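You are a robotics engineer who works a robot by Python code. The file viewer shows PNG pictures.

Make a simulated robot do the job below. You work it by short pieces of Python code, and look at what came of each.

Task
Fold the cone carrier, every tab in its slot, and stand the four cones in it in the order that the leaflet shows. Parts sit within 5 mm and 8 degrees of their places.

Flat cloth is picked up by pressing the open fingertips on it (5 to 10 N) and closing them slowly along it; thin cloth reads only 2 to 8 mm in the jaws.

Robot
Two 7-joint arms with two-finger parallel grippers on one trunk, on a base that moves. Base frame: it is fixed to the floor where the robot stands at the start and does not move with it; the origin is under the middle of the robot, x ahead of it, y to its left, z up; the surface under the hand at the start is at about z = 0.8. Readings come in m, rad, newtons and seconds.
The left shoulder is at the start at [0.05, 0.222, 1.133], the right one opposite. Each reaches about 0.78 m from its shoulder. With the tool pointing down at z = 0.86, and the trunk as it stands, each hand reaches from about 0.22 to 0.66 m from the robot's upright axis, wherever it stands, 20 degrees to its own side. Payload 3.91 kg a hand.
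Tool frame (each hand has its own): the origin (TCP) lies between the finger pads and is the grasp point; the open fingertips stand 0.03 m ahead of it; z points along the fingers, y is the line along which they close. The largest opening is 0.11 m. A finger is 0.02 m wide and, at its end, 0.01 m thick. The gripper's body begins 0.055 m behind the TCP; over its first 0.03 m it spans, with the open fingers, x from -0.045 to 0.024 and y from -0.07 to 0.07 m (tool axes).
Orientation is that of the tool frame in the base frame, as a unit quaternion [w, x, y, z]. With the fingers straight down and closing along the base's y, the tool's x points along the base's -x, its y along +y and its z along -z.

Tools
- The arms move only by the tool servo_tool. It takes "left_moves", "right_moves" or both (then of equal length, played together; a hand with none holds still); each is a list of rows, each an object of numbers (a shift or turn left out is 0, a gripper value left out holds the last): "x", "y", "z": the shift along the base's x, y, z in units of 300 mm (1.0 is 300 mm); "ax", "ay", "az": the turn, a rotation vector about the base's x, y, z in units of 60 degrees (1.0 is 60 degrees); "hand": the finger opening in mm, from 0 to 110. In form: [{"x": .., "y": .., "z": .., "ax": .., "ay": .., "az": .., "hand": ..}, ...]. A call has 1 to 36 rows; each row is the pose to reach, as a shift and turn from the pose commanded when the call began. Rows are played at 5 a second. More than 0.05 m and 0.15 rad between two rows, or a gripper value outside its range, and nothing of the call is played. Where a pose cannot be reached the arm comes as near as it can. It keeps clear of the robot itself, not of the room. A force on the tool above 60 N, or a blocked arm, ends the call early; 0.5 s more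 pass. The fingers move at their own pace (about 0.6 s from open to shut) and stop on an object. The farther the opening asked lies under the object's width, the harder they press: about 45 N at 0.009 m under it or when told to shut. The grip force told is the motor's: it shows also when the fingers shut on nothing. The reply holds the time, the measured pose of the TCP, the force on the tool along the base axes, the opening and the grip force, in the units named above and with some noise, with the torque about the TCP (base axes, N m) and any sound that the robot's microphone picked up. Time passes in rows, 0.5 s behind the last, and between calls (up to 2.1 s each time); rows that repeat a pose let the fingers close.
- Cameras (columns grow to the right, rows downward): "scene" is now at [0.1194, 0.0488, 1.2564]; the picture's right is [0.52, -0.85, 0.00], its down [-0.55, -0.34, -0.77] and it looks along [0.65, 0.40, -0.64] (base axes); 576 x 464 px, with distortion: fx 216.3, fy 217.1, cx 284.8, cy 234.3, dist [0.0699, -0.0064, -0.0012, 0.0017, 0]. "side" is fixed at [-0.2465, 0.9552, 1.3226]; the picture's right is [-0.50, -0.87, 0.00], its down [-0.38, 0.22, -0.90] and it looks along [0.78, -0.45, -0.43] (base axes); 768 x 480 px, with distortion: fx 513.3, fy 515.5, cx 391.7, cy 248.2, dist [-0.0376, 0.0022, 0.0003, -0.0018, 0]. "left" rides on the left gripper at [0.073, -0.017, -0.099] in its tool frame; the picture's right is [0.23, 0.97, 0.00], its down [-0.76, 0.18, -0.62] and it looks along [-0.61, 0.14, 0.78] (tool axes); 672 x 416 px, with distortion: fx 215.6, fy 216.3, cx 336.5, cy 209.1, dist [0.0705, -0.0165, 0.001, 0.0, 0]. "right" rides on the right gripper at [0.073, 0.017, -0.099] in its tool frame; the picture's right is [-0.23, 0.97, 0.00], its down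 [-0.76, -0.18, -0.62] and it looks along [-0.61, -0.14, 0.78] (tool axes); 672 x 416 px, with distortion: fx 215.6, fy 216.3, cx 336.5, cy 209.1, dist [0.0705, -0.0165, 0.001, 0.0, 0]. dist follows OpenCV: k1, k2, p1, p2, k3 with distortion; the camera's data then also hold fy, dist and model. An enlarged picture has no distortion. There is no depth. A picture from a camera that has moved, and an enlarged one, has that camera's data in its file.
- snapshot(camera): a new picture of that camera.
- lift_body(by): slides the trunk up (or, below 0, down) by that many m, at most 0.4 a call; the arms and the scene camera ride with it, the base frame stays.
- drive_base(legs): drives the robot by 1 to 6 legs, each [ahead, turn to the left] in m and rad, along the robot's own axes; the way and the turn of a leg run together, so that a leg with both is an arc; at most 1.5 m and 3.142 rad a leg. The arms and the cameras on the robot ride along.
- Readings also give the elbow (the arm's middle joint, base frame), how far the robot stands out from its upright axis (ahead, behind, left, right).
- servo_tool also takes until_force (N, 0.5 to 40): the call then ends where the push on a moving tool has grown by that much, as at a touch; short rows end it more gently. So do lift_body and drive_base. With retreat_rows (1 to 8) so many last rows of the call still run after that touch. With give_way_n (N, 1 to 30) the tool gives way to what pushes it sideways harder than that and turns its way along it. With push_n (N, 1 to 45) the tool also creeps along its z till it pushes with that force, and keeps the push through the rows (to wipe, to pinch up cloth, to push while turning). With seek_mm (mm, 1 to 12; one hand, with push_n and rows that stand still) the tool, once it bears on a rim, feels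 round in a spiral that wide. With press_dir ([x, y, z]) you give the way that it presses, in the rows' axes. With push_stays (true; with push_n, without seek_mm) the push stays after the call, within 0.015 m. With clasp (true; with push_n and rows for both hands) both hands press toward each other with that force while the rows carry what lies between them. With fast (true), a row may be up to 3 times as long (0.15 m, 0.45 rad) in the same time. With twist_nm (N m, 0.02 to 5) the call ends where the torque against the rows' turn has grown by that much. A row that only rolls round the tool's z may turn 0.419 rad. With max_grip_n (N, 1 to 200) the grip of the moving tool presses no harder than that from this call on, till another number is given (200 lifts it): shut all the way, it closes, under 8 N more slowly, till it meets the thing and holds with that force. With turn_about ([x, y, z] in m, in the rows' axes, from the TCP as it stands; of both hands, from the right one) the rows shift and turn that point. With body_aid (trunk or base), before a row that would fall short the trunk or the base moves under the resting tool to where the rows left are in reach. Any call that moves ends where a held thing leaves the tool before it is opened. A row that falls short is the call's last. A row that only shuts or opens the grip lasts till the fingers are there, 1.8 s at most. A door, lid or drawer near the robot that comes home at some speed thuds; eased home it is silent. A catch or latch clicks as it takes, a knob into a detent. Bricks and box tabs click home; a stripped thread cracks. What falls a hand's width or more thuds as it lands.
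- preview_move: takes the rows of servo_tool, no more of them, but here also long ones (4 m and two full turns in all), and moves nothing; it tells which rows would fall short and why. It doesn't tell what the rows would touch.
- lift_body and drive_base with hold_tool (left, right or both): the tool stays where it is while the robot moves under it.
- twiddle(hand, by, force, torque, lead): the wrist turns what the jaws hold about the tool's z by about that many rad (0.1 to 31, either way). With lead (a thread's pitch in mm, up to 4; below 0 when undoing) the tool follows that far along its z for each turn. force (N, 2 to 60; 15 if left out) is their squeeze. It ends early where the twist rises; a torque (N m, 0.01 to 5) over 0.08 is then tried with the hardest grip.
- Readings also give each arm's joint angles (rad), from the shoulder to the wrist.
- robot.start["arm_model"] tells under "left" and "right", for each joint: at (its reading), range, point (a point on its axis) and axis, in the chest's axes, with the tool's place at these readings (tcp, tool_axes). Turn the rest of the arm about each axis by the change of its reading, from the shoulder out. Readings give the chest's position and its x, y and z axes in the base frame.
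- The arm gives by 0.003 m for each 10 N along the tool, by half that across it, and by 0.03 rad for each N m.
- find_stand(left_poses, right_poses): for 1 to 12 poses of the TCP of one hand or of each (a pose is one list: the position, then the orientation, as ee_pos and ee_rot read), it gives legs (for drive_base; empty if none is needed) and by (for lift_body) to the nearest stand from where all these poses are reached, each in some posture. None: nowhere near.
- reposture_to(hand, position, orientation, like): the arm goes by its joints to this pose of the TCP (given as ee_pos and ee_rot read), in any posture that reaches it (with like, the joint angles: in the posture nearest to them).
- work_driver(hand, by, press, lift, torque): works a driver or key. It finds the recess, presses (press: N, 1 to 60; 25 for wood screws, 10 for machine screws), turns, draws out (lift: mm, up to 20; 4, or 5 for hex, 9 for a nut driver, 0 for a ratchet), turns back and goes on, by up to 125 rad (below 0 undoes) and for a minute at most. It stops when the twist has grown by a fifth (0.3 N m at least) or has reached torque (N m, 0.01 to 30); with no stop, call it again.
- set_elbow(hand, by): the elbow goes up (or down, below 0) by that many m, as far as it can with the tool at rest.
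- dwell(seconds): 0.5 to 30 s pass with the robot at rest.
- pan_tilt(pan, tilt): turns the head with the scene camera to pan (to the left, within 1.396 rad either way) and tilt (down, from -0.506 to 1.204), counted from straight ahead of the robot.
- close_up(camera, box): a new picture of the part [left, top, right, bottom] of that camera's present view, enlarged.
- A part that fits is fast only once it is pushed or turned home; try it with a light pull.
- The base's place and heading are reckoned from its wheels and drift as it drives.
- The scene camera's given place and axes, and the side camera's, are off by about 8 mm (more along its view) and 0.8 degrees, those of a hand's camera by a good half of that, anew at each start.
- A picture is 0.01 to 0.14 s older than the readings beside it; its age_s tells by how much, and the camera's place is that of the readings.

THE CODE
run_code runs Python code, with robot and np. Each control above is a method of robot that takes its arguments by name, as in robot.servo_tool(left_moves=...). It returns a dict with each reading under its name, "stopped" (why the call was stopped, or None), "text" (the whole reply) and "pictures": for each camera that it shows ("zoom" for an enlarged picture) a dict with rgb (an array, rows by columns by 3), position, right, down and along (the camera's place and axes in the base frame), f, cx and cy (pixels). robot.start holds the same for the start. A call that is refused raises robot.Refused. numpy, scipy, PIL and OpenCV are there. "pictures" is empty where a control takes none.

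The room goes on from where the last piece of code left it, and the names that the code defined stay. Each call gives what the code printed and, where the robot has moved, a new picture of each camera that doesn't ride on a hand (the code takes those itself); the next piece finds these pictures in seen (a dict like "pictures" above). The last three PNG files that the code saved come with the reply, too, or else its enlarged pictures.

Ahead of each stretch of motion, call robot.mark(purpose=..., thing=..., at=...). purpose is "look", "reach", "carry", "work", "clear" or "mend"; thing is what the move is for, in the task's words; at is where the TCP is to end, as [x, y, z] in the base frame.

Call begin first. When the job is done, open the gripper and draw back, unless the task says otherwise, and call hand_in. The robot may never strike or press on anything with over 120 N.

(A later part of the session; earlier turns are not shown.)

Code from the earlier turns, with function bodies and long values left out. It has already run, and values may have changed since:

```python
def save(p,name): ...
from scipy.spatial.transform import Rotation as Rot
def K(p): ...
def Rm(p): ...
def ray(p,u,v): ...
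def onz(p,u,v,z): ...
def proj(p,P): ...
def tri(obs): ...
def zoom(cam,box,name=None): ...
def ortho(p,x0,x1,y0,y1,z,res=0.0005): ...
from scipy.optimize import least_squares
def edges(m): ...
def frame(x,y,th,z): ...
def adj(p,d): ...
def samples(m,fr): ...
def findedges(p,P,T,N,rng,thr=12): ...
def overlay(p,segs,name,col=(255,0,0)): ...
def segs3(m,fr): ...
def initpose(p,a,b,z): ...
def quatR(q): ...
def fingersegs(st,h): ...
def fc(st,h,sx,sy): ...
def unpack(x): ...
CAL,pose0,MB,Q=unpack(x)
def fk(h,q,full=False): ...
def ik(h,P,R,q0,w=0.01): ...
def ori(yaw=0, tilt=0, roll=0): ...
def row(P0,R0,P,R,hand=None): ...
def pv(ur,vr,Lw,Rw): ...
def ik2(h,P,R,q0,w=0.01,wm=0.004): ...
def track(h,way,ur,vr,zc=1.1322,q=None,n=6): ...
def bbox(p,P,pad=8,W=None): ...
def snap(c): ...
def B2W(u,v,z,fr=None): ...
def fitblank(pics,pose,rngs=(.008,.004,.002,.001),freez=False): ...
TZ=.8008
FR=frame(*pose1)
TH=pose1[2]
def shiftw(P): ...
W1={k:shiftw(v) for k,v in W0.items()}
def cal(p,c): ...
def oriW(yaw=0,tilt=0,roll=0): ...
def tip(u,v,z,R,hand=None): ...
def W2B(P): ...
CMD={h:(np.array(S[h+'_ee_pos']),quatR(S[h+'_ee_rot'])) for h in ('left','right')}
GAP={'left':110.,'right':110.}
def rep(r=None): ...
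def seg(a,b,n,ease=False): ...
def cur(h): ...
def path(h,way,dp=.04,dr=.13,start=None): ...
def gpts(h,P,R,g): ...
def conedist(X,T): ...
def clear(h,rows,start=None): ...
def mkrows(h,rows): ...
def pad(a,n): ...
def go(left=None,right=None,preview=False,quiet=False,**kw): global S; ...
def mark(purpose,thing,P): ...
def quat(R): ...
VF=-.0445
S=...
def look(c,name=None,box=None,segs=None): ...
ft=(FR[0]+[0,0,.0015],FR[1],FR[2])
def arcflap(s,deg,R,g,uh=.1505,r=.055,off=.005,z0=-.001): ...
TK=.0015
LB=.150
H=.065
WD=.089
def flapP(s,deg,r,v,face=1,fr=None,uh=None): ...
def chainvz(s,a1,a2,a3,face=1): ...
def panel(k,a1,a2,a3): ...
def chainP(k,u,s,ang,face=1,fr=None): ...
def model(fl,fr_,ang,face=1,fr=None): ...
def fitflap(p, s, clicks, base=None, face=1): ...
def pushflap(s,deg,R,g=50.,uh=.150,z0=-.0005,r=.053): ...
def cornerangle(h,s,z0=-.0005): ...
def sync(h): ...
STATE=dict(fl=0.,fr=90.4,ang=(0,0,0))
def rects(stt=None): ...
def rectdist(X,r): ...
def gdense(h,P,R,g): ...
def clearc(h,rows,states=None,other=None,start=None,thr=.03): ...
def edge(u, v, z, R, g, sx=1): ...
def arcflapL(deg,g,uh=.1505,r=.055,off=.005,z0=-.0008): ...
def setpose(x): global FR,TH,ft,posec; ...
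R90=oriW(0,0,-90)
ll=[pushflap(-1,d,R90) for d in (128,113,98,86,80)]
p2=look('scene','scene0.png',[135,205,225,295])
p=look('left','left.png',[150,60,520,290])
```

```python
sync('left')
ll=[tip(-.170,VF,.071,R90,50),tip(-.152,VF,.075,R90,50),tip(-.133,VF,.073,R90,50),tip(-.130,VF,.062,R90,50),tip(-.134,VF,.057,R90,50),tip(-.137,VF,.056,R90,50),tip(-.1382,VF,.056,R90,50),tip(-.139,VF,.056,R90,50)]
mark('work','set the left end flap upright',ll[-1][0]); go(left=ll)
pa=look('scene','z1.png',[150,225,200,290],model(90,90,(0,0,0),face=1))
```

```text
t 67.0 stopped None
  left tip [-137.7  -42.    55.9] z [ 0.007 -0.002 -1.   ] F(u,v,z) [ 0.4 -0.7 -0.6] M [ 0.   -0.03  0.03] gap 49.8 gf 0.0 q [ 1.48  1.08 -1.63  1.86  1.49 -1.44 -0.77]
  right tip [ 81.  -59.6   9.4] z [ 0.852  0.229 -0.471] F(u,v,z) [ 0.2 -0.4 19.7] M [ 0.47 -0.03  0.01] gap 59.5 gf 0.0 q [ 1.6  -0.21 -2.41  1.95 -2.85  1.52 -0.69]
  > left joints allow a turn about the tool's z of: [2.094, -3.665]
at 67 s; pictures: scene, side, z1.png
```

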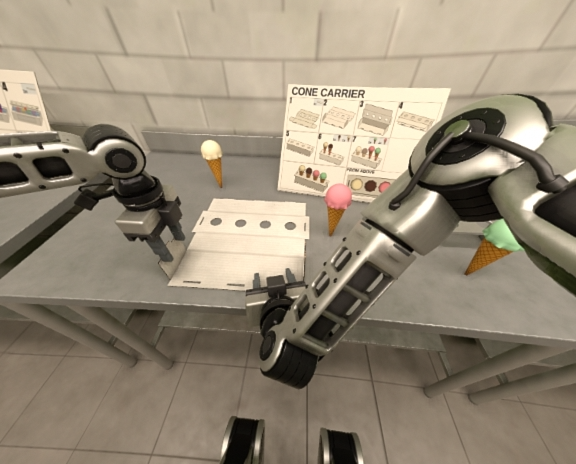

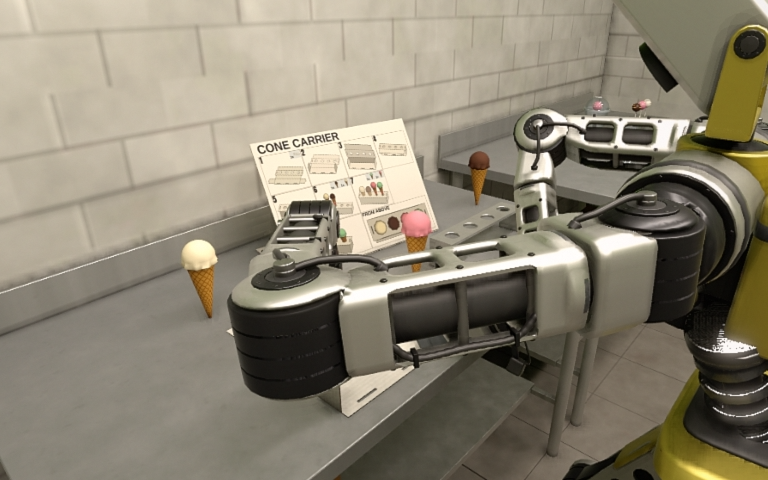

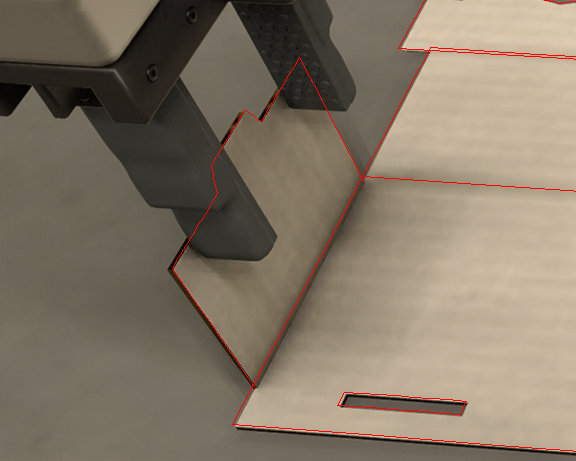

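```python
STATE.update(fl=90.,fr=90.5)
sync('left'); R180=oriW(0,0,180); VH=.1103
ll=path('left',[tip(-.128,VF+.005,.063,R90,50),tip(-.112,-.01,.075,oriW(0,0,-105),55),tip(-.085,.07,.06,oriW(0,0,-155),62),tip(-.072,VH,.025,R180,62)],dr=.145)
go(left=ll,preview=True); clearc('left',ll,other=[cur('right')])
mark('reach','deck of the cone carrier',ll[-1][0]); go(left=ll)
p=look('left','left.png',[150,20,520,250],segs3(MB,ft)+fingersegs(S,'left'))
x=fitblank([p],[*posec[:3],TZ+.0015],rngs=(.003,.002,.001),freez=True); print(W2B([x[0],x[1],x[3]])*1000,np.degrees(x[2]-TH))
```

```text
left 14 rows; clearance mm {'van': 50, 'table': 25}
every row is in reach
left carrier clearance {'flapL': (6, 0), 'tabL': (8, 0), 'deck': (23, 13), 'hand': (124, 0)}
t 70.2 stopped None
  left tip [-74.2 108.8  23.2] z [-0.008  0.001 -1.   ] F(u,v,z) [-0.9 -0.3 -0.8] M [-0.03 -0.    0.01] gap 61.5 gf 0.1 q [ 1.44  0.48 -1.62  1.    1.54 -1.42 -2.63]
  right tip [ 80.6 -59.6   9.4] z [ 0.852  0.229 -0.471] F(u,v,z) [ 0.6  0.9 19. ] M [ 0.42 -0.03 -0.03] gap 59.5 gf 0.4 q [ 1.6  -0.21 -2.4   1.96 -2.84  1.52 -0.7 ]
  > left joints allow a turn about the tool's z of: [0.349, -5.585]
[28] med 0.27 [0.3921 0.6256 0.3093 0.8011] 17.72
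[0.0437 0.025  0.3386] 0.12496473956666979
at 70 s; pictures: scene, side, left.png
```

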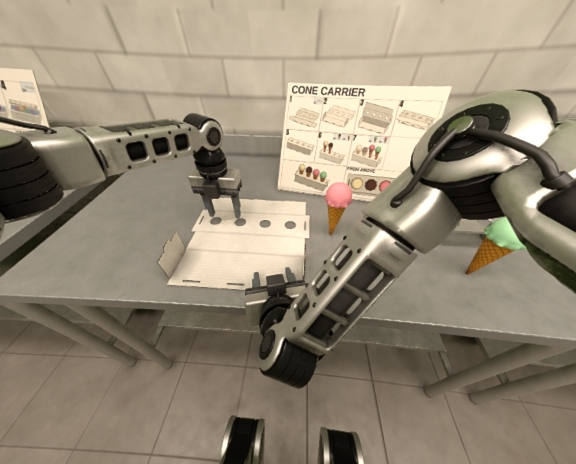

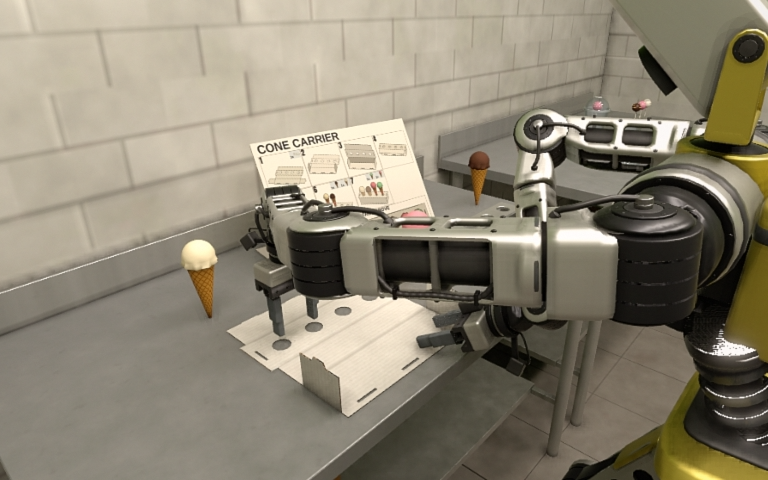

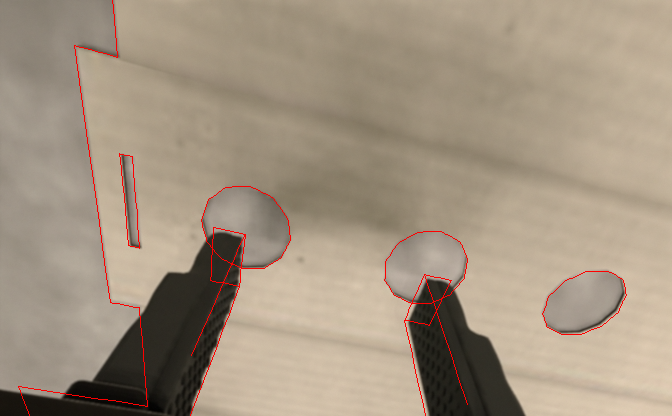

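```python
def syncall(h): CMD[h]=(np.array(S[h+'_ee_pos']),quatR(S[h+'_ee_rot']))
syncall('left')
ll=path('left',[tip(-.072,VH,.008,R180,62)+(1,),tip(-.072,VH,.001,R180,62)+(2,)])
mark('reach','deck of the cone carrier',ll[-1][0]); go(left=ll)
go(left=[cur('left')]*4,push_n=4)
p=look('left','left.png',[200,60,480,240],segs3(MB,ft))
```

```text
t 71.2 stopped None
  left tip [-70.  111.5   2.2] z [ 0.002 -0.    -1.   ] F(u,v,z) [-0.2 -0.2 -1.1] M [0.02 0.   0.02] gap 61.5 gf 0.0 q [ 1.4   0.46 -1.63  0.96  1.52 -1.38 -2.62]
  right tip [ 80.6 -59.7   9.5] z [ 0.852  0.229 -0.471] F(u,v,z) [-0.   0.3 19.5] M [ 0.43 -0.03  0.01] gap 59.5 gf 0.0 q [ 1.6  -0.21 -2.4   1.96 -2.84  1.52 -0.7 ]
  > left joints allow a turn about the tool's z of: [0.349, -5.585]
t 72.4 stopped None
  left tip [-70.7 111.   -0.1] z [ 0.01  0.   -1.  ] F(u,v,z) [0.3 0.6 5.1] M [-0.01  0.14 -0.01] gap 61.7 gf 0.1 q [ 1.4   0.46 -1.62  0.96  1.52 -1.37 -2.63]
  right tip [ 80.7 -59.7   9.5] z [ 0.852  0.229 -0.471] F(u,v,z) [-0.6  1.4 19. ] M [ 0.47 -0.05  0.04] gap 59.5 gf 0.0 q [ 1.6  -0.21 -2.4   1.96 -2.84  1.52 -0.7 ]
  > left joints allow a turn about the tool's z of: [0.349, -5.585]
at 72 s; pictures: scene, side, left.png
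```

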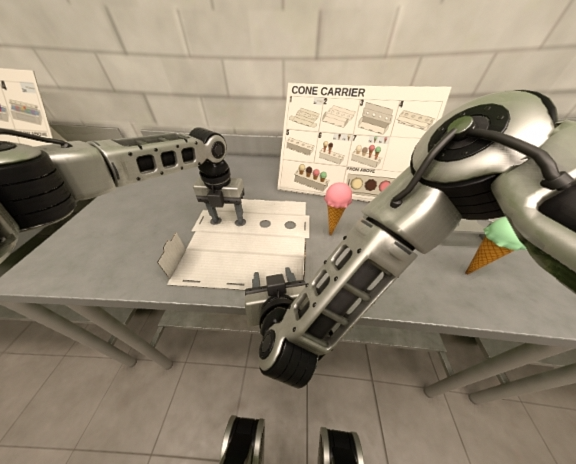

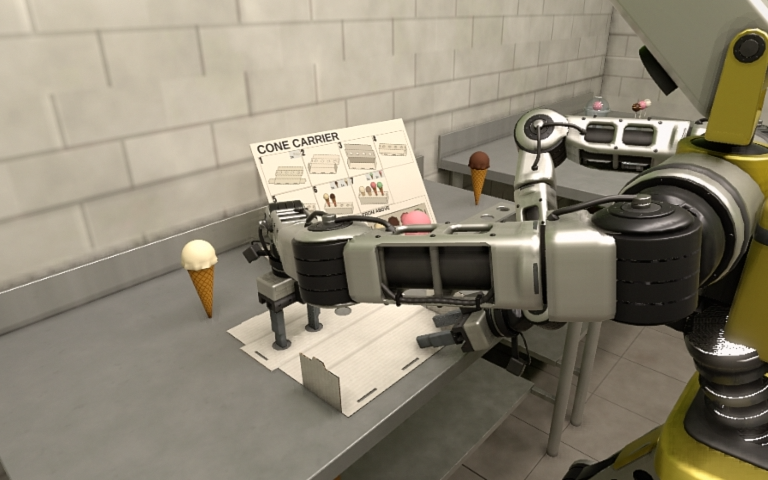

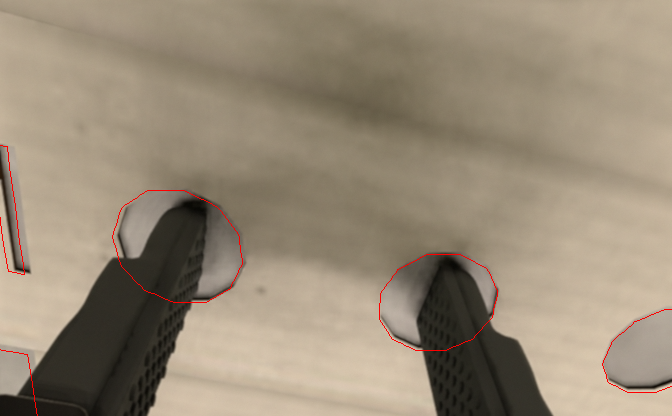

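```python
c=cur('left'); go(left=[(c[0]-[0,0,.0006],c[1],25.)]*2,max_grip_n=13)
p=look('left','left0.png',[200,60,480,240])
GP=(np.array(S['left_ee_pos']),quatR(S['left_ee_rot']))
def aboutH1(deg,g,P=None):
    P=P or GP; Rr=Rot.from_rotvec(FR[1]*np.radians(deg)).as_matrix(); o=B2W(0,0,TK/2-.0005)
    return (o+Rr@(P[0]-o),Rr@P[1],g)
angs=[3,8,15,22,30,38,46,54,62,70,77,82,85]
ll=[aboutH1(d,25.) for d in angs]
print(W2B(ll[-1][0]))
go(left=ll,preview=True); clearc('left',[(a,b,46.) for a,b,_ in ll],states=[dict(STATE,ang=(d,0,0)) for d in angs],other=[cur('right')])
```

```text
t 74.2 stopped None
  left tip [-70.6 110.5  -0.2] z [ 0.004 -0.001 -1.   ] F(u,v,z) [-1.3 -2.1  6.2] M [-0.19 -0.02 -0.27] gap 44.9 gf 10.7 q [ 1.4   0.46 -1.62  0.95  1.52 -1.37 -2.63]
  right tip [ 79.5 -61.1   9.2] z [ 0.852  0.229 -0.471] F(u,v,z) [-1.  -0.2 18.9] M [ 0.43 -0.02  0.01] gap 59.5 gf 0.0 q [ 1.6  -0.21 -2.4   1.96 -2.84  1.52 -0.7 ]
  > left joints allow a turn about the tool's z of: [0.349, -5.585]
[-0.0706 -0.0198  0.1128]
left 13 rows; clearance mm {'van': 47, 'table': 1}
every row is in reach
left carrier clearance {'flapL': (10, 12), 'tabL': (13, 10), 'deck': (0, 12), 'hand': (24, 11)}
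at 74 s; pictures: scene, side, left0.png
```

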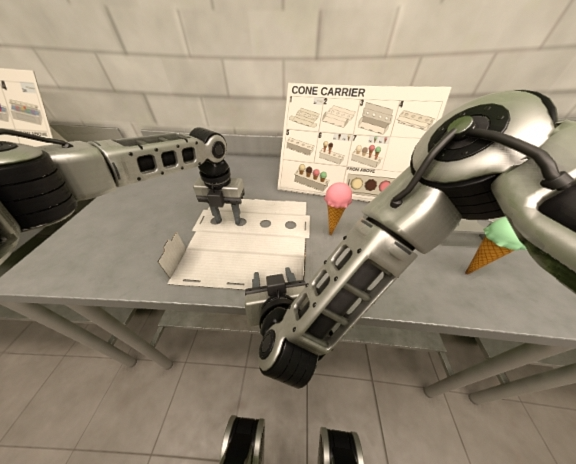

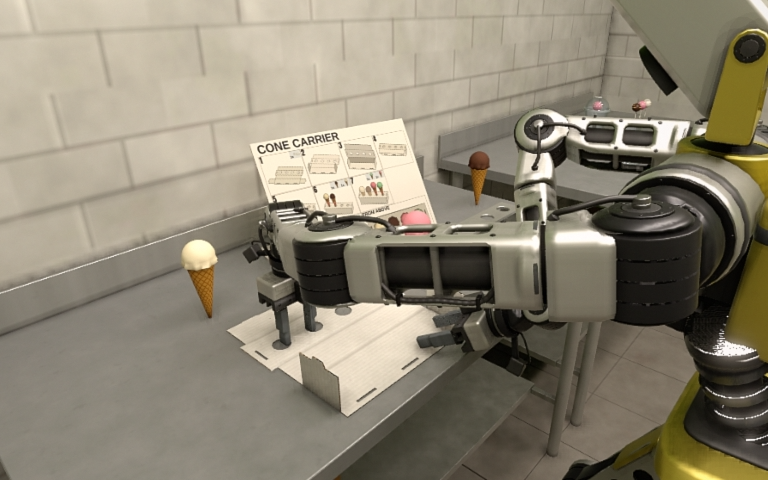

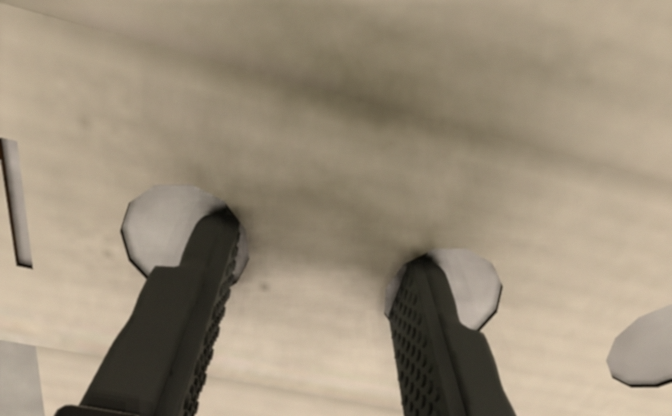

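```python
mark('work','fold up the back wall of the cone carrier',ll[-1][0]); go(left=ll)
p=look('left','left.png')
p2=look('scene','scene.png',[130,130,340,310])
```

```text
t 76.6 stopped stopped in row 11 (left hand): the held thing left the tool; the commanded pose is now the measured one
  left tip [-70.   54.1  91.6] z [ 0.871 -0.    -0.491] F(u,v,z) [-0.3  0.3 -0.9] M [ 0.04 -0.02  0.  ] gap 33.1 gf 0.1 q [ 1.23  1.03 -1.68  2.17  0.09 -1.13 -1.54]
  right tip [ 77.9 -59.5   8.9] z [ 0.852  0.229 -0.471] F(u,v,z) [ 0.4 -0.4 19.5] M [ 0.45 -0.04 -0.01] gap 59.5 gf 0.1 q [ 1.59 -0.21 -2.42  1.94 -2.85  1.51 -0.69]
  > left joints allow a turn about the tool's z of: [1.92, -6.109]
  > stopped in row 11 (left hand): the held thing left the tool; the commanded pose is now the measured one
at 77 s; pictures: scene, side, left.png, scene.png
```

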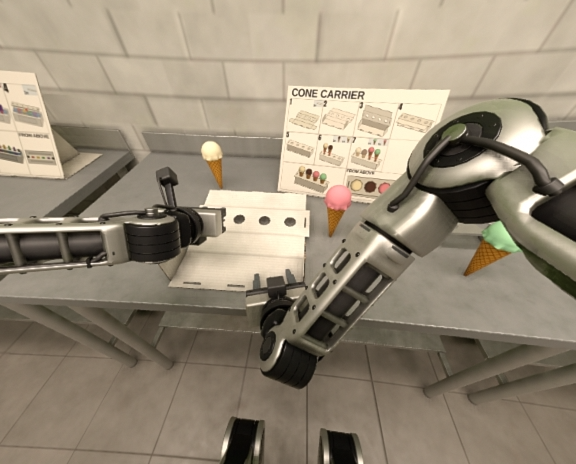

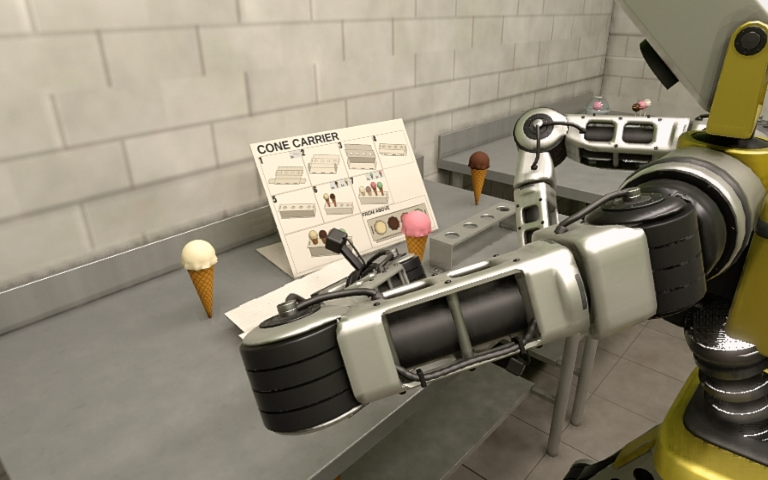

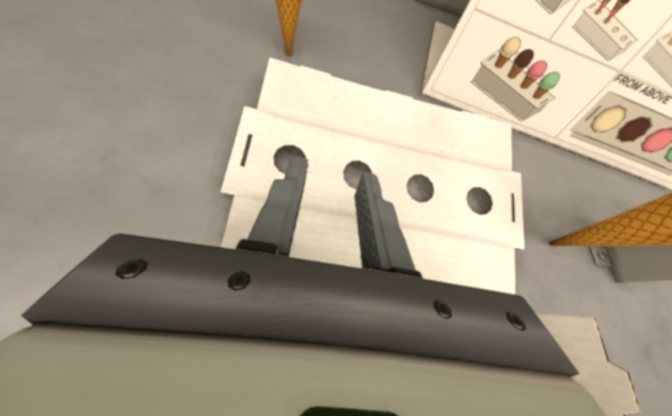

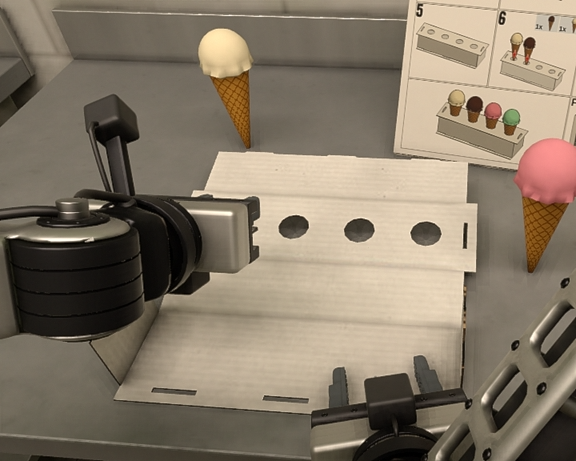

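```python
def fitchain(obs,ang0,prior=(90,90,90),free=True,show=True):
    # obs: (picture, (k,u,s,face) or ('b',u,v), uv)
    def fr_(x): return frame(posec[0]+x[3]*FR[1][0]+x[4]*FR[2][0],posec[1]+x[3]*FR[1][1]+x[4]*FR[2][1],posec[2]+x[5],TZ+x[6])
    def res(x):
        fr=fr_(x); r=[(x[:3]-ang0)/np.array(prior),x[3:]/np.array([.01,.01,.05,.001] if free else [.001,.001,.005,.001])]
        for p,k,uv in obs:
            P=B2W(k[1],k[2],TK,fr) if k[0]=='b' else chainP(k[0],k[1],k[2],x[:3],k[3],fr)
            r.append((proj(p,P)[0]-uv)/1.5)
        return np.concatenate(r)
    q=least_squares(res,np.r_[ang0,0,0,0,0.],x_scale=[1,1,1,1e-3,1e-3,1e-2,1e-3]); x=q.x
    if show: print('angles',x[:3].round(1),'shift',(x[[3,4,6]]*1000).round(1),'yaw',np.degrees(x[5]).round(2),'res',(q.fun[7:]*1.5).round(0))
    O=fr_(x)[0]; return x[:3],[O[0],O[1],posec[2]+x[5]]
obs=[(p2,('b',-LB,-.1013),(113,399)),(p2,(2,-LB,H,1),(217,152)),(p2,(2,LB,H,1),(467,163)),(p2,(1,.162,WD+.0013,1),(477,204)),(p2,(1,.162,-.0013,1),(476,272)),(p2,(1,.108,.0453,1),(425.5,233.5)),(p2,(1,.036,.0453,1),(359,230)),(p2,(1,-.036,.0453,1),(293.5,226.5)),(p2,('b',0,-.0893),(286,399.5)),(p2,('b',-.1,-.0893),(173,391.5)),
(p,(2,-LB,H,1),(269,59)),(p,(1,-.162,WD+.0013,1),(244,107)),(p,(1,-.162,-.0013,1),(221,192)),(p,(1,.162,-.0013,1),(524,248)),(p,(1,.162,WD+.0013,1),(521,173)),(p,(2,LB,H,1),(511,124)),(p,(1,.108,.0453,1),(479.5,200.5)),(p,(1,.036,.0453,1),(420,188))]
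ang,xp=fitchain(obs,np.array([15.,0,0]))
overlay(p2,model(90,90.5,ang,1,frame(*xp,TZ)),'z1.png')
```

```text
angles [11.5 -2.1 -0.6] shift [ 0.4 -1.3  0.2] yaw 0.39 res [-1.  1.  2. -0.  1. -1.  1. -0.  1.  0.  1. -0.  1.  0.  0.  0.  0.  0.  1.  0. -0. -1. -1. -1. -2.  0. -0.  1. -1. -0. -1.  0. -1. -1. -0. -0.]
at 77 s; pictures: z1.png
```

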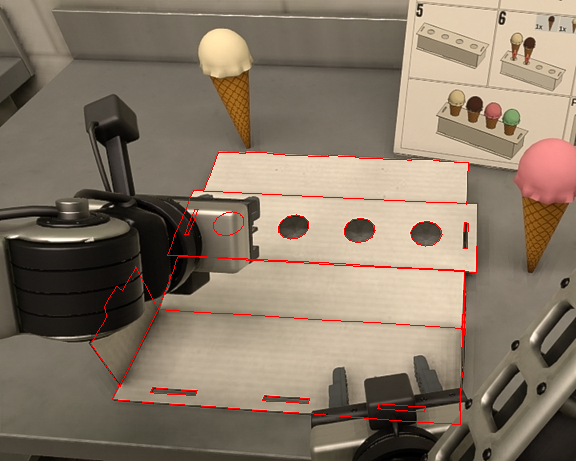

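```python
setpose(xp); STATE['ang']=tuple(ang); syncall('left'); GAP['left']=33.
A=ang[0]+ang[1]; Rg=oriW(0,A,180); hc=chainP(1,-.072,.0453,ang,0)
def attip(P,R,g): return (P-.03*R[:,2],R,g)
ll=path('left',[attip(hc-.030*Rg[:,2]-.004*FR[2],oriW(0,A+10,180),62),attip(hc-.012*Rg[:,2],Rg,62)+(2,),attip(hc+.003*Rg[:,2],Rg,62)+(2,),attip(hc+.013*Rg[:,2],Rg,62)+(2,)],dr=.145)
go(left=ll,preview=True)
mark('mend','deck of the cone carrier',ll[-1][0]); go(left=ll[:-4],max_grip_n=18)
p=look('left','left.png',[200,60,480,240],model(90,90.5,ang)+fingersegs(S,'left'))
print(W2B(hc)*1000)
```

```text
left 11 rows; clearance mm {'van': 70, 'table': 6}
every row is in reach
t 78.6 stopped None
  left tip [-74.9 106.3  33.5] z [ 0.164  0.002 -0.986] F(u,v,z) [-0.3  0.3 -0.2] M [ 0.03 -0.01  0.02] gap 61.6 gf 0.1 q [ 1.43  0.62 -1.62  1.29  1.39 -1.3  -2.44]
  right tip [ 77.3 -58.9   8.9] z [ 0.853  0.223 -0.471] F(u,v,z) [ 0.4  0.3 19.3] M [ 0.44 -0.06  0.02] gap 59.5 gf 0.0 q [ 1.59 -0.21 -2.42  1.94 -2.85  1.51 -0.69]
  > left joints allow a turn about the tool's z of: [0.524, -5.585]
[-72.     108.3962  21.0589]
at 79 s; pictures: scene, side, left.png
```

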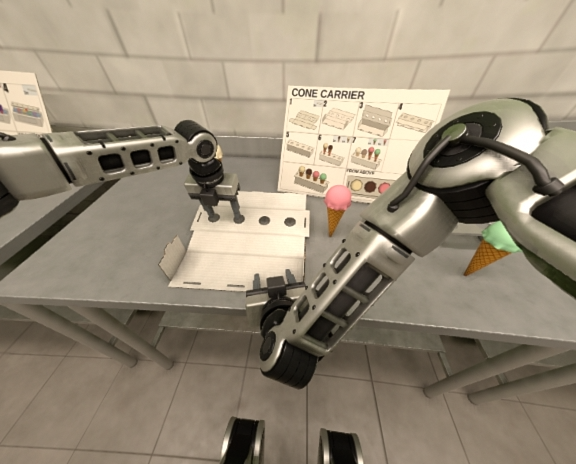

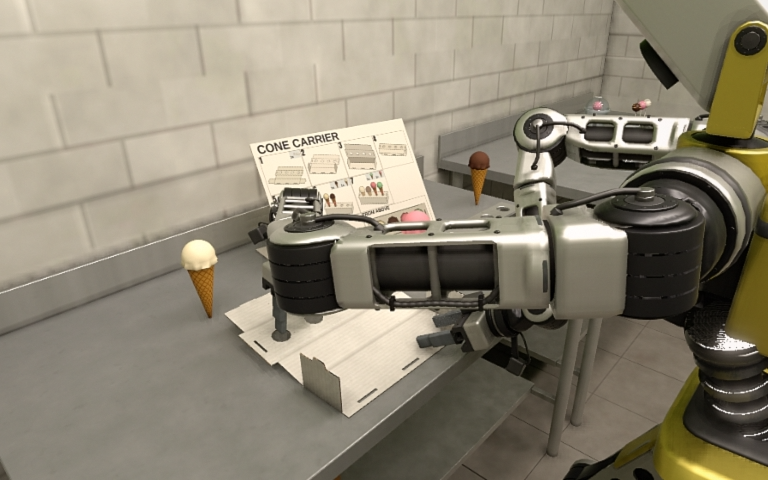

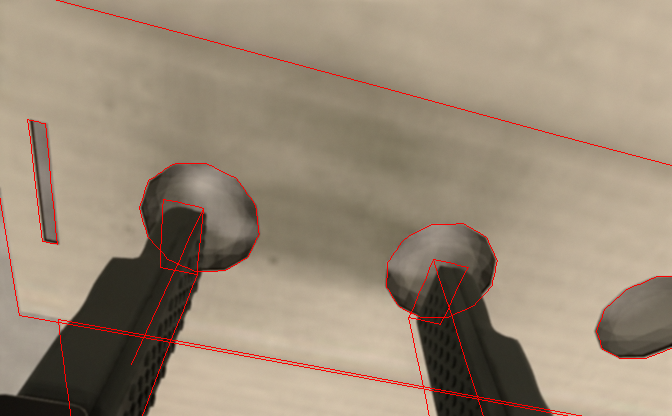

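```python
sync('left'); du=-.0008*FR[1]
ll=path('left',[attip(hc+du+.002*Rg[:,2],Rg,62)+(2,),attip(hc+du+.013*Rg[:,2],Rg,62)+(2,)])
mark('mend','deck of the cone carrier',ll[-1][0]); go(left=ll,quiet=True)
c=cur('left'); go(left=[(c[0],c[1],20.)]*2,max_grip_n=18)
p=look('left','left0.png',[200,60,480,240])
if abs(S['left_finger_gap']-.045)<.003:
    GP=(np.array(S['left_ee_pos']),quatR(S['left_ee_rot'])); sync('left')
    angs=[3,8,15,23,31,39,47,55,62,68,72,74]
    ll=[aboutH1(d,20.) for d in angs]
    ok=go(left=ll,preview=True); clearc('left',[(a,b,46.) for a,b,_ in ll],states=[dict(STATE,ang=(d+ang[0],ang[1],ang[2])) for d in angs],other=[cur('right')])
    if ok:
        mark('work','fold up the back wall of the cone carrier',ll[-1][0]); go(left=ll)
        p=look('left','left.png')
        p2=look('scene','scene.png',[130,130,340,310])
```

```text
t 81.6 stopped None
  left tip [-71.5 113.1   9.5] z [ 0.16   0.005 -0.987] F(u,v,z) [-1.3 -1.9 -0.1] M [ 0.06  0.02 -0.03] gap 44.4 gf 15.7 q [ 1.39  0.59 -1.62  1.22  1.37 -1.25 -2.46]
  right tip [ 77.3 -58.8   8.9] z [ 0.853  0.223 -0.471] F(u,v,z) [ 0.9 -0.7 19.5] M [ 0.44 -0.06 -0.01] gap 59.5 gf 0.1 q [ 1.59 -0.21 -2.41  1.94 -2.85  1.51 -0.69]
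  > left joints allow a turn about the tool's z of: [0.524, -5.585]
left 12 rows; clearance mm {'van': 72, 'table': 9}
every row is in reach
left carrier clearance {'flapL': (13, 11), 'tabL': (10, 10), 'deck': (0, 2), 'hand': (23, 10)}
t 84.4 stopped None
  left tip [-72.8  20.8 110.2] z [ 0.992  0.018 -0.122] F(u,v,z) [-1.1  1.1 -7. ] M [0.   0.   0.23] gap 44.0 gf 17.5 q [ 1.03  1.04 -1.79  2.23 -0.61 -1.34 -1.26]
  right tip [ 77.6 -58.5  10.3] z [ 0.854  0.224 -0.469] F(u,v,z) [ 0.  -0.3 22.1] M [ 0.48  0.02 -0.01] gap 59.5 gf 0.1 q [ 1.58 -0.21 -2.42  1.94 -2.86  1.51 -0.69]
  > left joints allow a turn about the tool's z of: [2.094, -6.109]
at 84 s; pictures: scene, side, left0.png, left.png, scene.png
```

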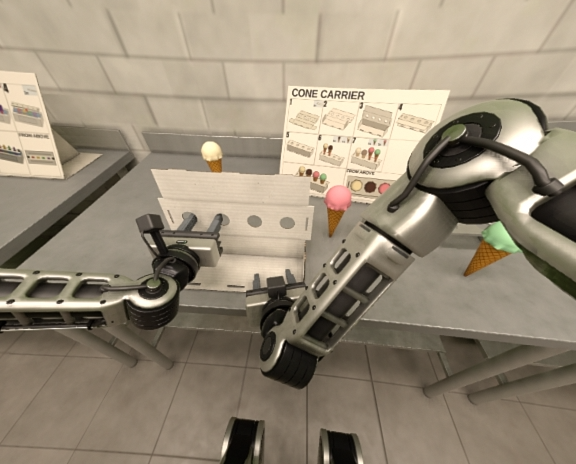

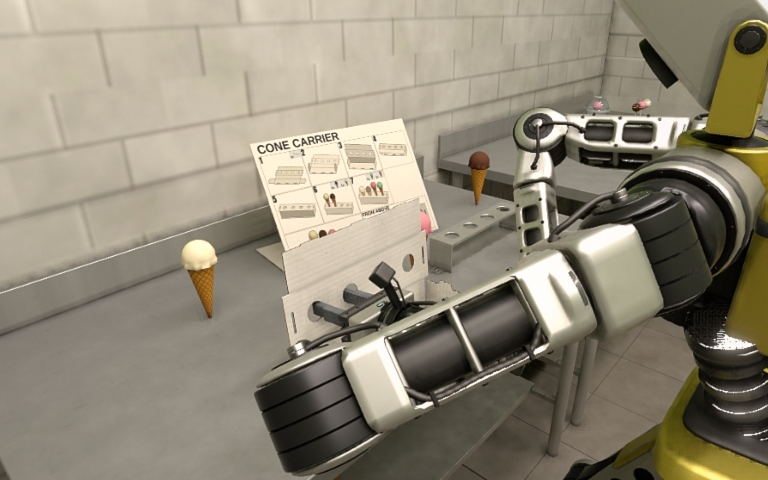

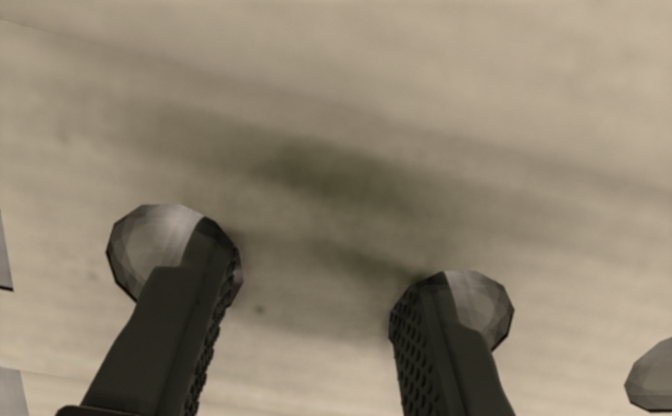

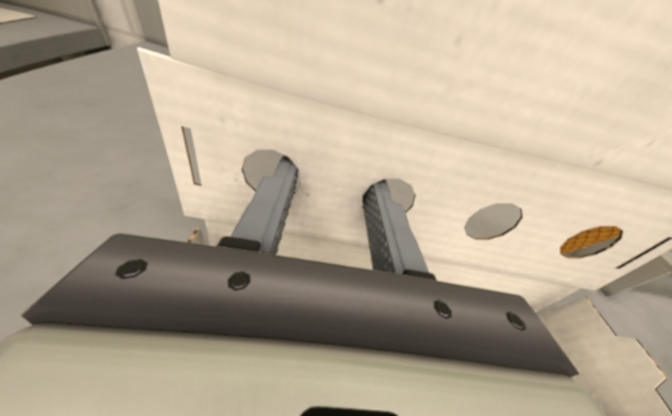

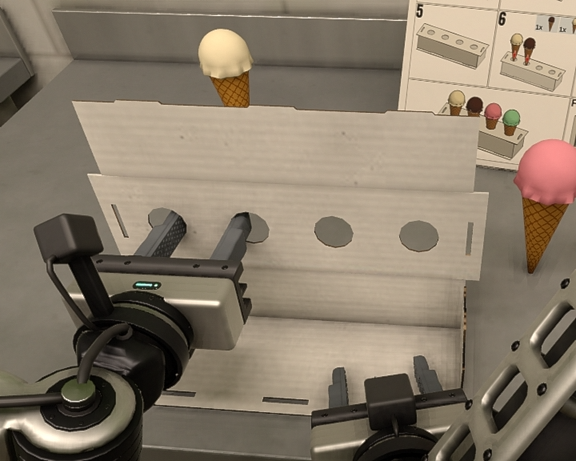

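```python
obs=[(p2,(2,-LB,H,1),(72,102)),(p2,(2,LB,H,1),(479,117)),(p2,(1,.162,WD+.0013,1),(488,193)),(p2,(1,-.162,WD+.0013,1),(87,174)),(p2,(1,.162,-.0013,1),(480,281)),(p2,(1,.108,.0453,1),(419,235.5)),(p2,(1,.036,.0453,1),(333.5,231.5)),(p2,('b',0,-.0893),(285.5,400.5)),
(p,(1,-.162,WD+.0013,1),(138,48)),(p,(1,-.162,-.0013,1),(184,216)),(p,(1,.108,.0453,1),(589,241)),(p,(1,.036,.0453,1),(493,221))]
ang,xp=fitchain(obs,np.array([85.,0,0]))
overlay(p2,model(90,90.5,ang,1,frame(*xp,TZ)),'z1.png')
ps_=look('side','z2.png',[260,180,480,380],model(90,90.5,ang,1,frame(*xp,TZ)))
```

```text
angles [84.5 -0.9  2.3] shift [-1.1 -0.2  0.5] yaw 0.0 res [-2. -1.  0. -1.  0. -1.  1. -0. -1. -0. -1. -0. -0. -1. -0. -0.  0.  2.  1.  0.  2.  1. -1.  0.]
at 84 s; pictures: z1.png, z2.png
```

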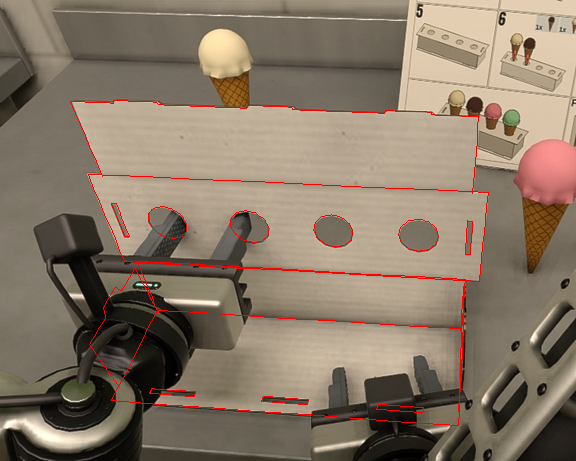

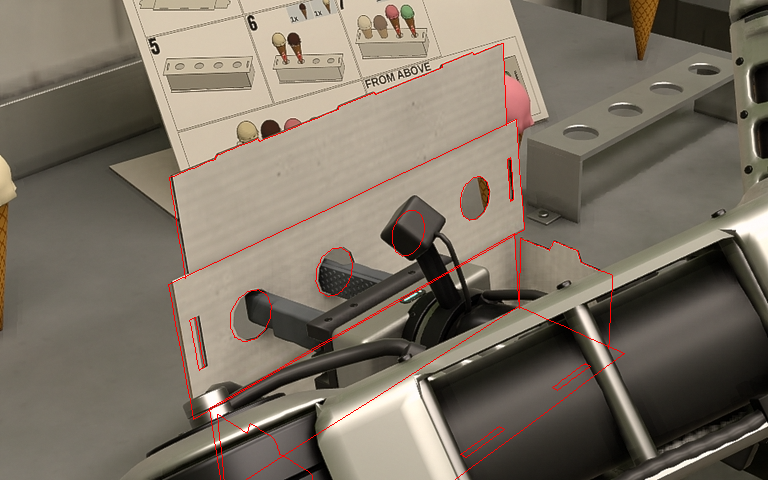

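```python
setpose(xp); STATE['ang']=tuple(ang); syncall('left'); GP=cur('left')
a=aboutH1(4.0,20.); a=(a[0]-[0,0,.0015],a[1],20.)
Rb=oriW(0,10,180)
ll1=[(a[0]*.6+GP[0]*.4,a[1],20.),a,(a[0],a[1],62.),(a[0],a[1],62.)]
ll2=path('left',[tip(-.068,.005,.135,oriW(0,75,180),55),tip(-.045,.05,.205,oriW(0,45,180),25),tip(-.015,.125,.225,oriW(0,18,180),2),tip(0,.16,.215,Rb,2)],start=ll1[-1],dr=.145)
go(left=ll1+ll2,preview=True); clearc('left',ll2,states=[dict(STATE,ang=(58,0,2))]*len(ll2),other=[cur('right')],start=ll1[-1],thr=.06)
mark('work','fold up the back wall of the cone carrier',a[0]); go(left=ll1)
p2=look('scene','scene.png',[130,130,340,310])
p=look('left','left.png')
```

```text
left 16 rows; clearance mm {'table': 67}
every row is in reach
left carrier clearance {'flapL': (27, 0), 'tabL': (30, 0), 'deck': (51, 0), 'front': (30, 8), 'hand': (24, 0)}
t 85.6 stopped None
  left tip [-70.3  12.8 110. ] z [ 0.999  0.003 -0.047] F(u,v,z) [ 0.2 -0.5  0.1] M [0.03 0.01 0.01] gap 62.2 gf 0.1 q [ 0.99  1.03 -1.82  2.21 -0.75 -1.37 -1.22]
  right tip [ 79.4 -59.4   9.3] z [ 0.851  0.226 -0.473] F(u,v,z) [-0.1 -0.1 19.8] M [ 0.46 -0.1   0.02] gap 59.5 gf 0.0 q [ 1.58 -0.21 -2.42  1.94 -2.86  1.51 -0.69]
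  > left joints allow a turn about the tool's z of: [2.094, -6.109]
at 86 s; pictures: scene, side, scene.png, left.png
```

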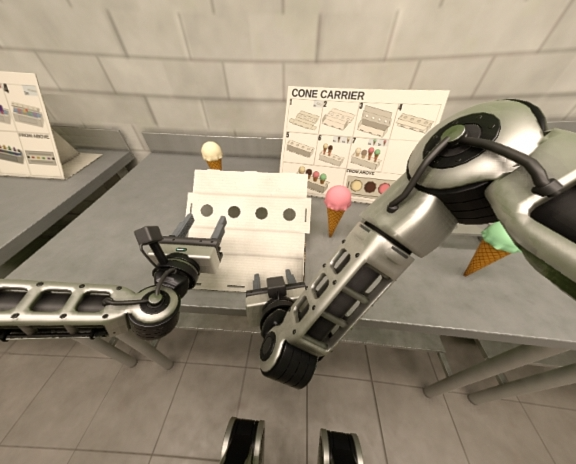

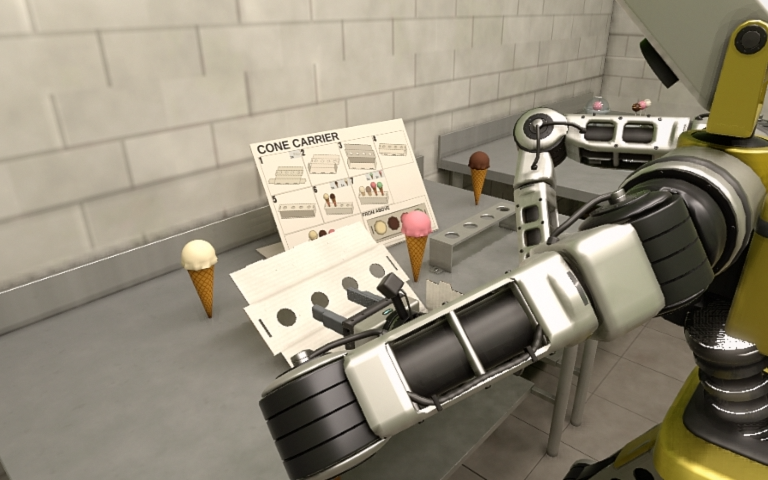

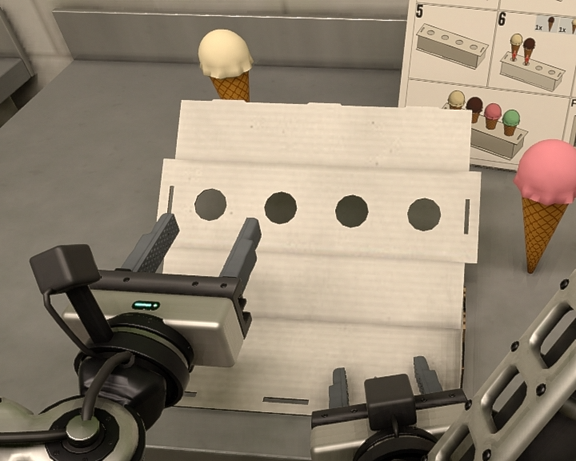

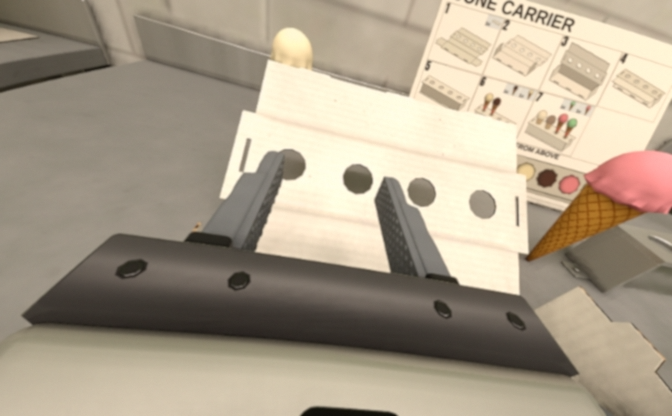

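```python
obs=[(p2,(2,-LB,H,1),(181,100)),(p2,(2,LB,H,1),(471,110)),(p2,(1,.162,WD+.0013,1),(480,172)),(p2,(1,-.162,WD+.0013,1),(164,159)),(p2,(1,.162,-.0013,1),(477,263)),(p2,(1,.108,.0453,1),(424,214.5)),(p2,(1,.036,.0453,1),(351.5,211)),(p2,(1,-.036,.0453,1),(280.5,208)),(p2,(1,-.108,.0453,1),(210.5,204.5)),(p2,('b',0,-.0893),(285.5,400)),
(p,(1,-.162,WD+.0013,1),(243,111)),(p,(1,-.162,-.0013,1),(220,197)),(p,(2,-LB,H,1),(269,61)),(p,(1,.162,-.0013,1),(528,253)),(p,(1,.108,.0453,1),(483,204)),(p,(1,.036,.0453,1),(421.5,192)),(p,(1,-.036,.0453,1),(358,178.5))]
ang,xp=fitchain(obs,np.array([45.,0,0]))
print(W2B(chainP(2,0,H+.002,ang,0))*1000)
```

```text
angles [36.1  0.4  0.2] shift [0.1 0.3 0. ] yaw 0.19 res [ 1.  0.  1.  0.  1.  0.  0.  0. -0.  1.  0. -0.  0. -0.  0. -0.  0. -0.  0.  0. -1. -1. -1.  1. -1. -1.  0.  1. -1. -1. -0. -1. -0. -0.]
[ -0.     177.8255 131.9686]
at 86 s; pictures: none, as the robot has not moved
```

```python
setpose(xp); STATE['ang']=tuple(ang); syncall('left')
TOT=H+WD+H+.002
def pull(an,d,tau,u,g=2.,back=0.):
    R=oriW(0,tau,180); A3=sum(an)
    if d<=H+.002:
        if A3<=90+tau: C=chainP(2,u,H+.002,an,-1)+d*R[:,2]
        else: C=chainP(2,u,H+.002-d,an,-1)
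    else: C=chainP(1,u,WD-(d-H-.002),an,-1)
    return (C+(.01+back)*R[:,0]-.03*R[:,2],R,g)
hook=pull(ang,.040,18,-.012,back=.005)
ll=path('left',[tip(-.068,.015,.13,oriW(0,76,180),55),tip(-.05,.09,.175,oriW(0,48,180),25),tip(-.02,.172,.165,oriW(0,24,180),2),pull(ang,-.008,19,-.012,back=.009),hook+(2,)],dr=.145)
ok=go(left=ll,preview=True); clearc('left',ll,other=[cur('right')],thr=.04)
print(W2B(hook[0]+.03*hook[1][:,2]))
X=np.vstack([gpts('left',*r_[:3]) for r_ in ll]); a_,b_,c_=W1['leafBL'],W1['leafBR'],W1['leafTL']; print('leaflet',rectdist(X,(a_,b_,c_)))
if ok:
    mark('reach','top edge of the cone carrier',hook[0]); go(left=ll,max_grip_n=30)
    p2=look('scene','scene.png',[130,100,340,310])
    p=look('left','left.png',None,model(90,90.5,ang,-1))
```

```text
left 12 rows; clearance mm {'van': 83, 'pink': 137, 'table': 74}
every row is in reach
left carrier clearance {'flapL': (15, 0), 'tabL': (18, 0), 'front': (4, 11), 'hand': (23, 0)}
[-0.012   0.2049  0.098 ]
leaflet 0.11973818851350493
t 88.4 stopped None
  left tip [-11.8 205.5  98.7] z [ 0.306  0.001 -0.952] F(u,v,z) [-0.3  0.5 -0.7] M [ 0.03  0.01 -0.01] gap 0.0 gf 7.9 q [ 1.49  0.26 -1.48  0.77  1.31 -1.29 -2.6 ]
  right tip [ 79.2 -60.    9.4] z [ 0.852  0.223 -0.473] F(u,v,z) [ 0.2  0.8 19. ] M [ 0.44 -0.05  0.01] gap 59.5 gf 0.1 q [ 1.58 -0.21 -2.42  1.93 -2.86  1.51 -0.69]
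  > left joints allow a turn about the tool's z of: [0.349, -5.585]
at 88 s; pictures: scene, side, scene.png, left.png
```

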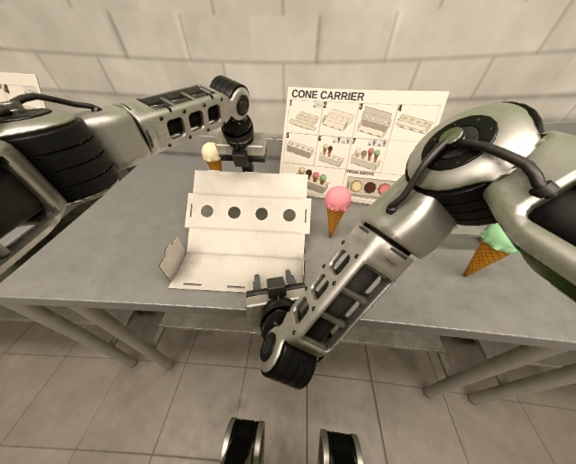

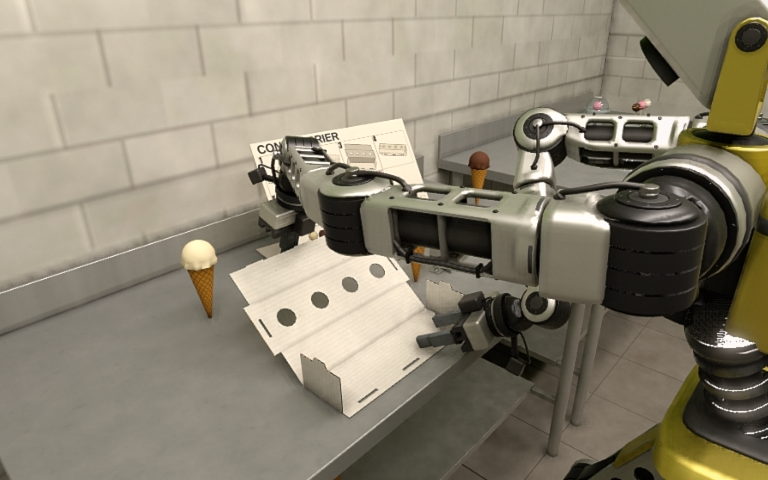

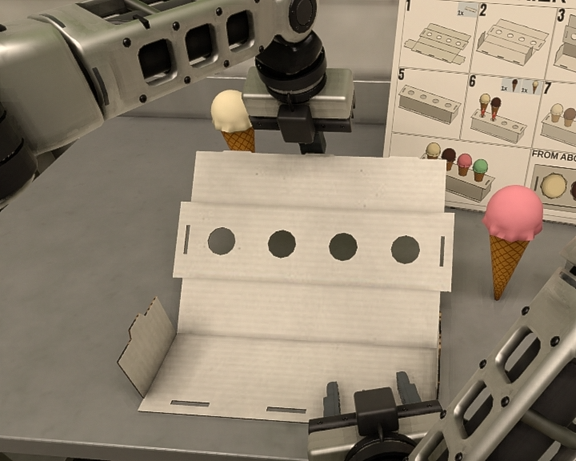

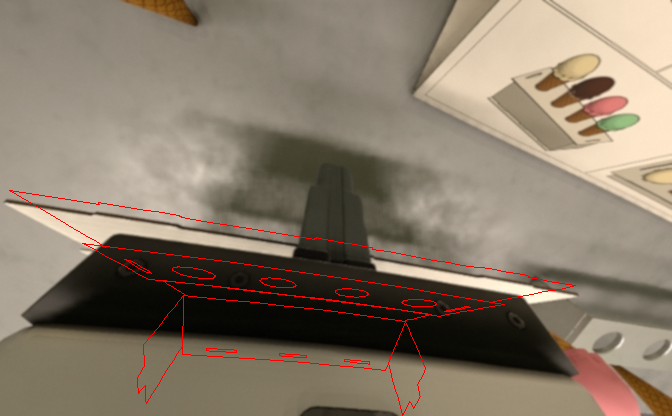

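```python
p=look('left')
obs=[(p2,(2,-LB,H,1),(196,151)),(p2,(2,LB,H,1),(445,159)),(p2,(1,.162,WD+.0013,1),(454,213)),(p2,(1,-.162,WD+.0013,1),(181,202)),(p2,(1,.162,-.0013,1),(451,292)),(p2,(1,-.162,-.0013,1),(173,276)),(p2,(1,.108,.0453,1),(405.5,249.5)),(p2,(1,.036,.0453,1),(343,246.5)),(p2,(1,-.036,.0453,1),(281.5,244)),(p2,(1,-.108,.0453,1),(221,241)),(p2,('b',0,-.0893),(286,409.5)),(p2,('b',-LB,-.1013),(138,410))]
ang,xp=fitchain(obs,np.array([37.,0,0]))
ang,xp=fitchain(obs+[(p,(2,-LB,H,0),(5,201)),(p,(2,LB,H,0),(577,295))],np.array([37.,0,0]))
print(W2B(chainP(2,0,H+.002,ang,0))*1000,S['chest position'])
```

```text
angles [36.1  0.9  1. ] shift [-0.2  0.5 -0.3] yaw 0.09 res [ 0. -0.  1.  0. -0. -0.  0. -0. -0. -0. -0.  2. -0. -0. -0. -0.  0. -1.  1. -0.  0. -0. -1.  0.]
angles [38.5 -2.1  1.1] shift [ 0.4 -0.8 -0.5] yaw -0.06 res [ 0. -0.  2.  1.  1.  0. -0.  0.  0.  1. -1.  2.  0.  0.  0.  0.  0. -0.  0.  0.  0.  1. -1.  1. -1. -1.  1. -1.]
[  0.     175.5342 134.9807] [-0.0112, 0.348, 1.1347]
at 88 s; pictures: none, as the robot has not moved
```

```python
setpose(xp); STATE['ang']=tuple(ang); sync('left')
key=np.array([(38,0,0,.044,18,-.012),(44,1,0,.042,17,-.011),(51,3,0,.039,15,-.009),(58,5,0,.036,13,-.007),(65,8,1,.033,11,-.005),(72,11,1,.031,9,-.003),(78,14,2,.030,7,-.001),(84,17,2,.030,5,0),(88,21,3,.031,3,0)])
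ts=np.r_[0,.4,np.arange(1,7.1,.66),7.5,7.85,8]
K_=np.array([[np.interp(t,np.arange(9),key[:,j]) for j in range(6)] for t in ts])
ll=[pull(k[:3],*k[3:]) for k in K_]
ok=go(left=ll,preview=True); clearc('left',ll,states=[dict(STATE,ang=k[:3]) for k in K_],other=[cur('right')])
if ok:
    mark('work','fold the deck of the cone carrier over',ll[-1][0]); go(left=ll)
    p2=look('scene','scene.png',[110,130,350,330])
    ps_=look('side','side.png',[260,180,500,430])
    p=look('left','left.png')
```

```text
left 15 rows; clearance mm {'van': 85, 'pink': 134, 'table': 94}
every row is in reach
left carrier clearance {'front': (0, 1), 'hand': (129, 14)}
t 91.7 stopped None
  left tip [  0.1 -29.4 182.5] z [ 0.051  0.004 -0.999] F(u,v,z) [0.1 1.  0.3] M [0.03 0.   0.01] gap 0.0 gf 7.3 q [ 1.63  0.69 -1.41  1.83  1.62 -1.74 -1.98]
  right tip [ 78.7 -59.3   9.4] z [ 0.852  0.224 -0.473] F(u,v,z) [-0.  -0.1 20.5] M [ 0.46 -0.09 -0.02] gap 59.5 gf 0.0 q [ 1.59 -0.21 -2.41  1.94 -2.85  1.51 -0.69]
  > left joints allow a turn about the tool's z of: [0.873, -4.887]
at 92 s; pictures: scene, side, scene.png, side.png, left.png
```

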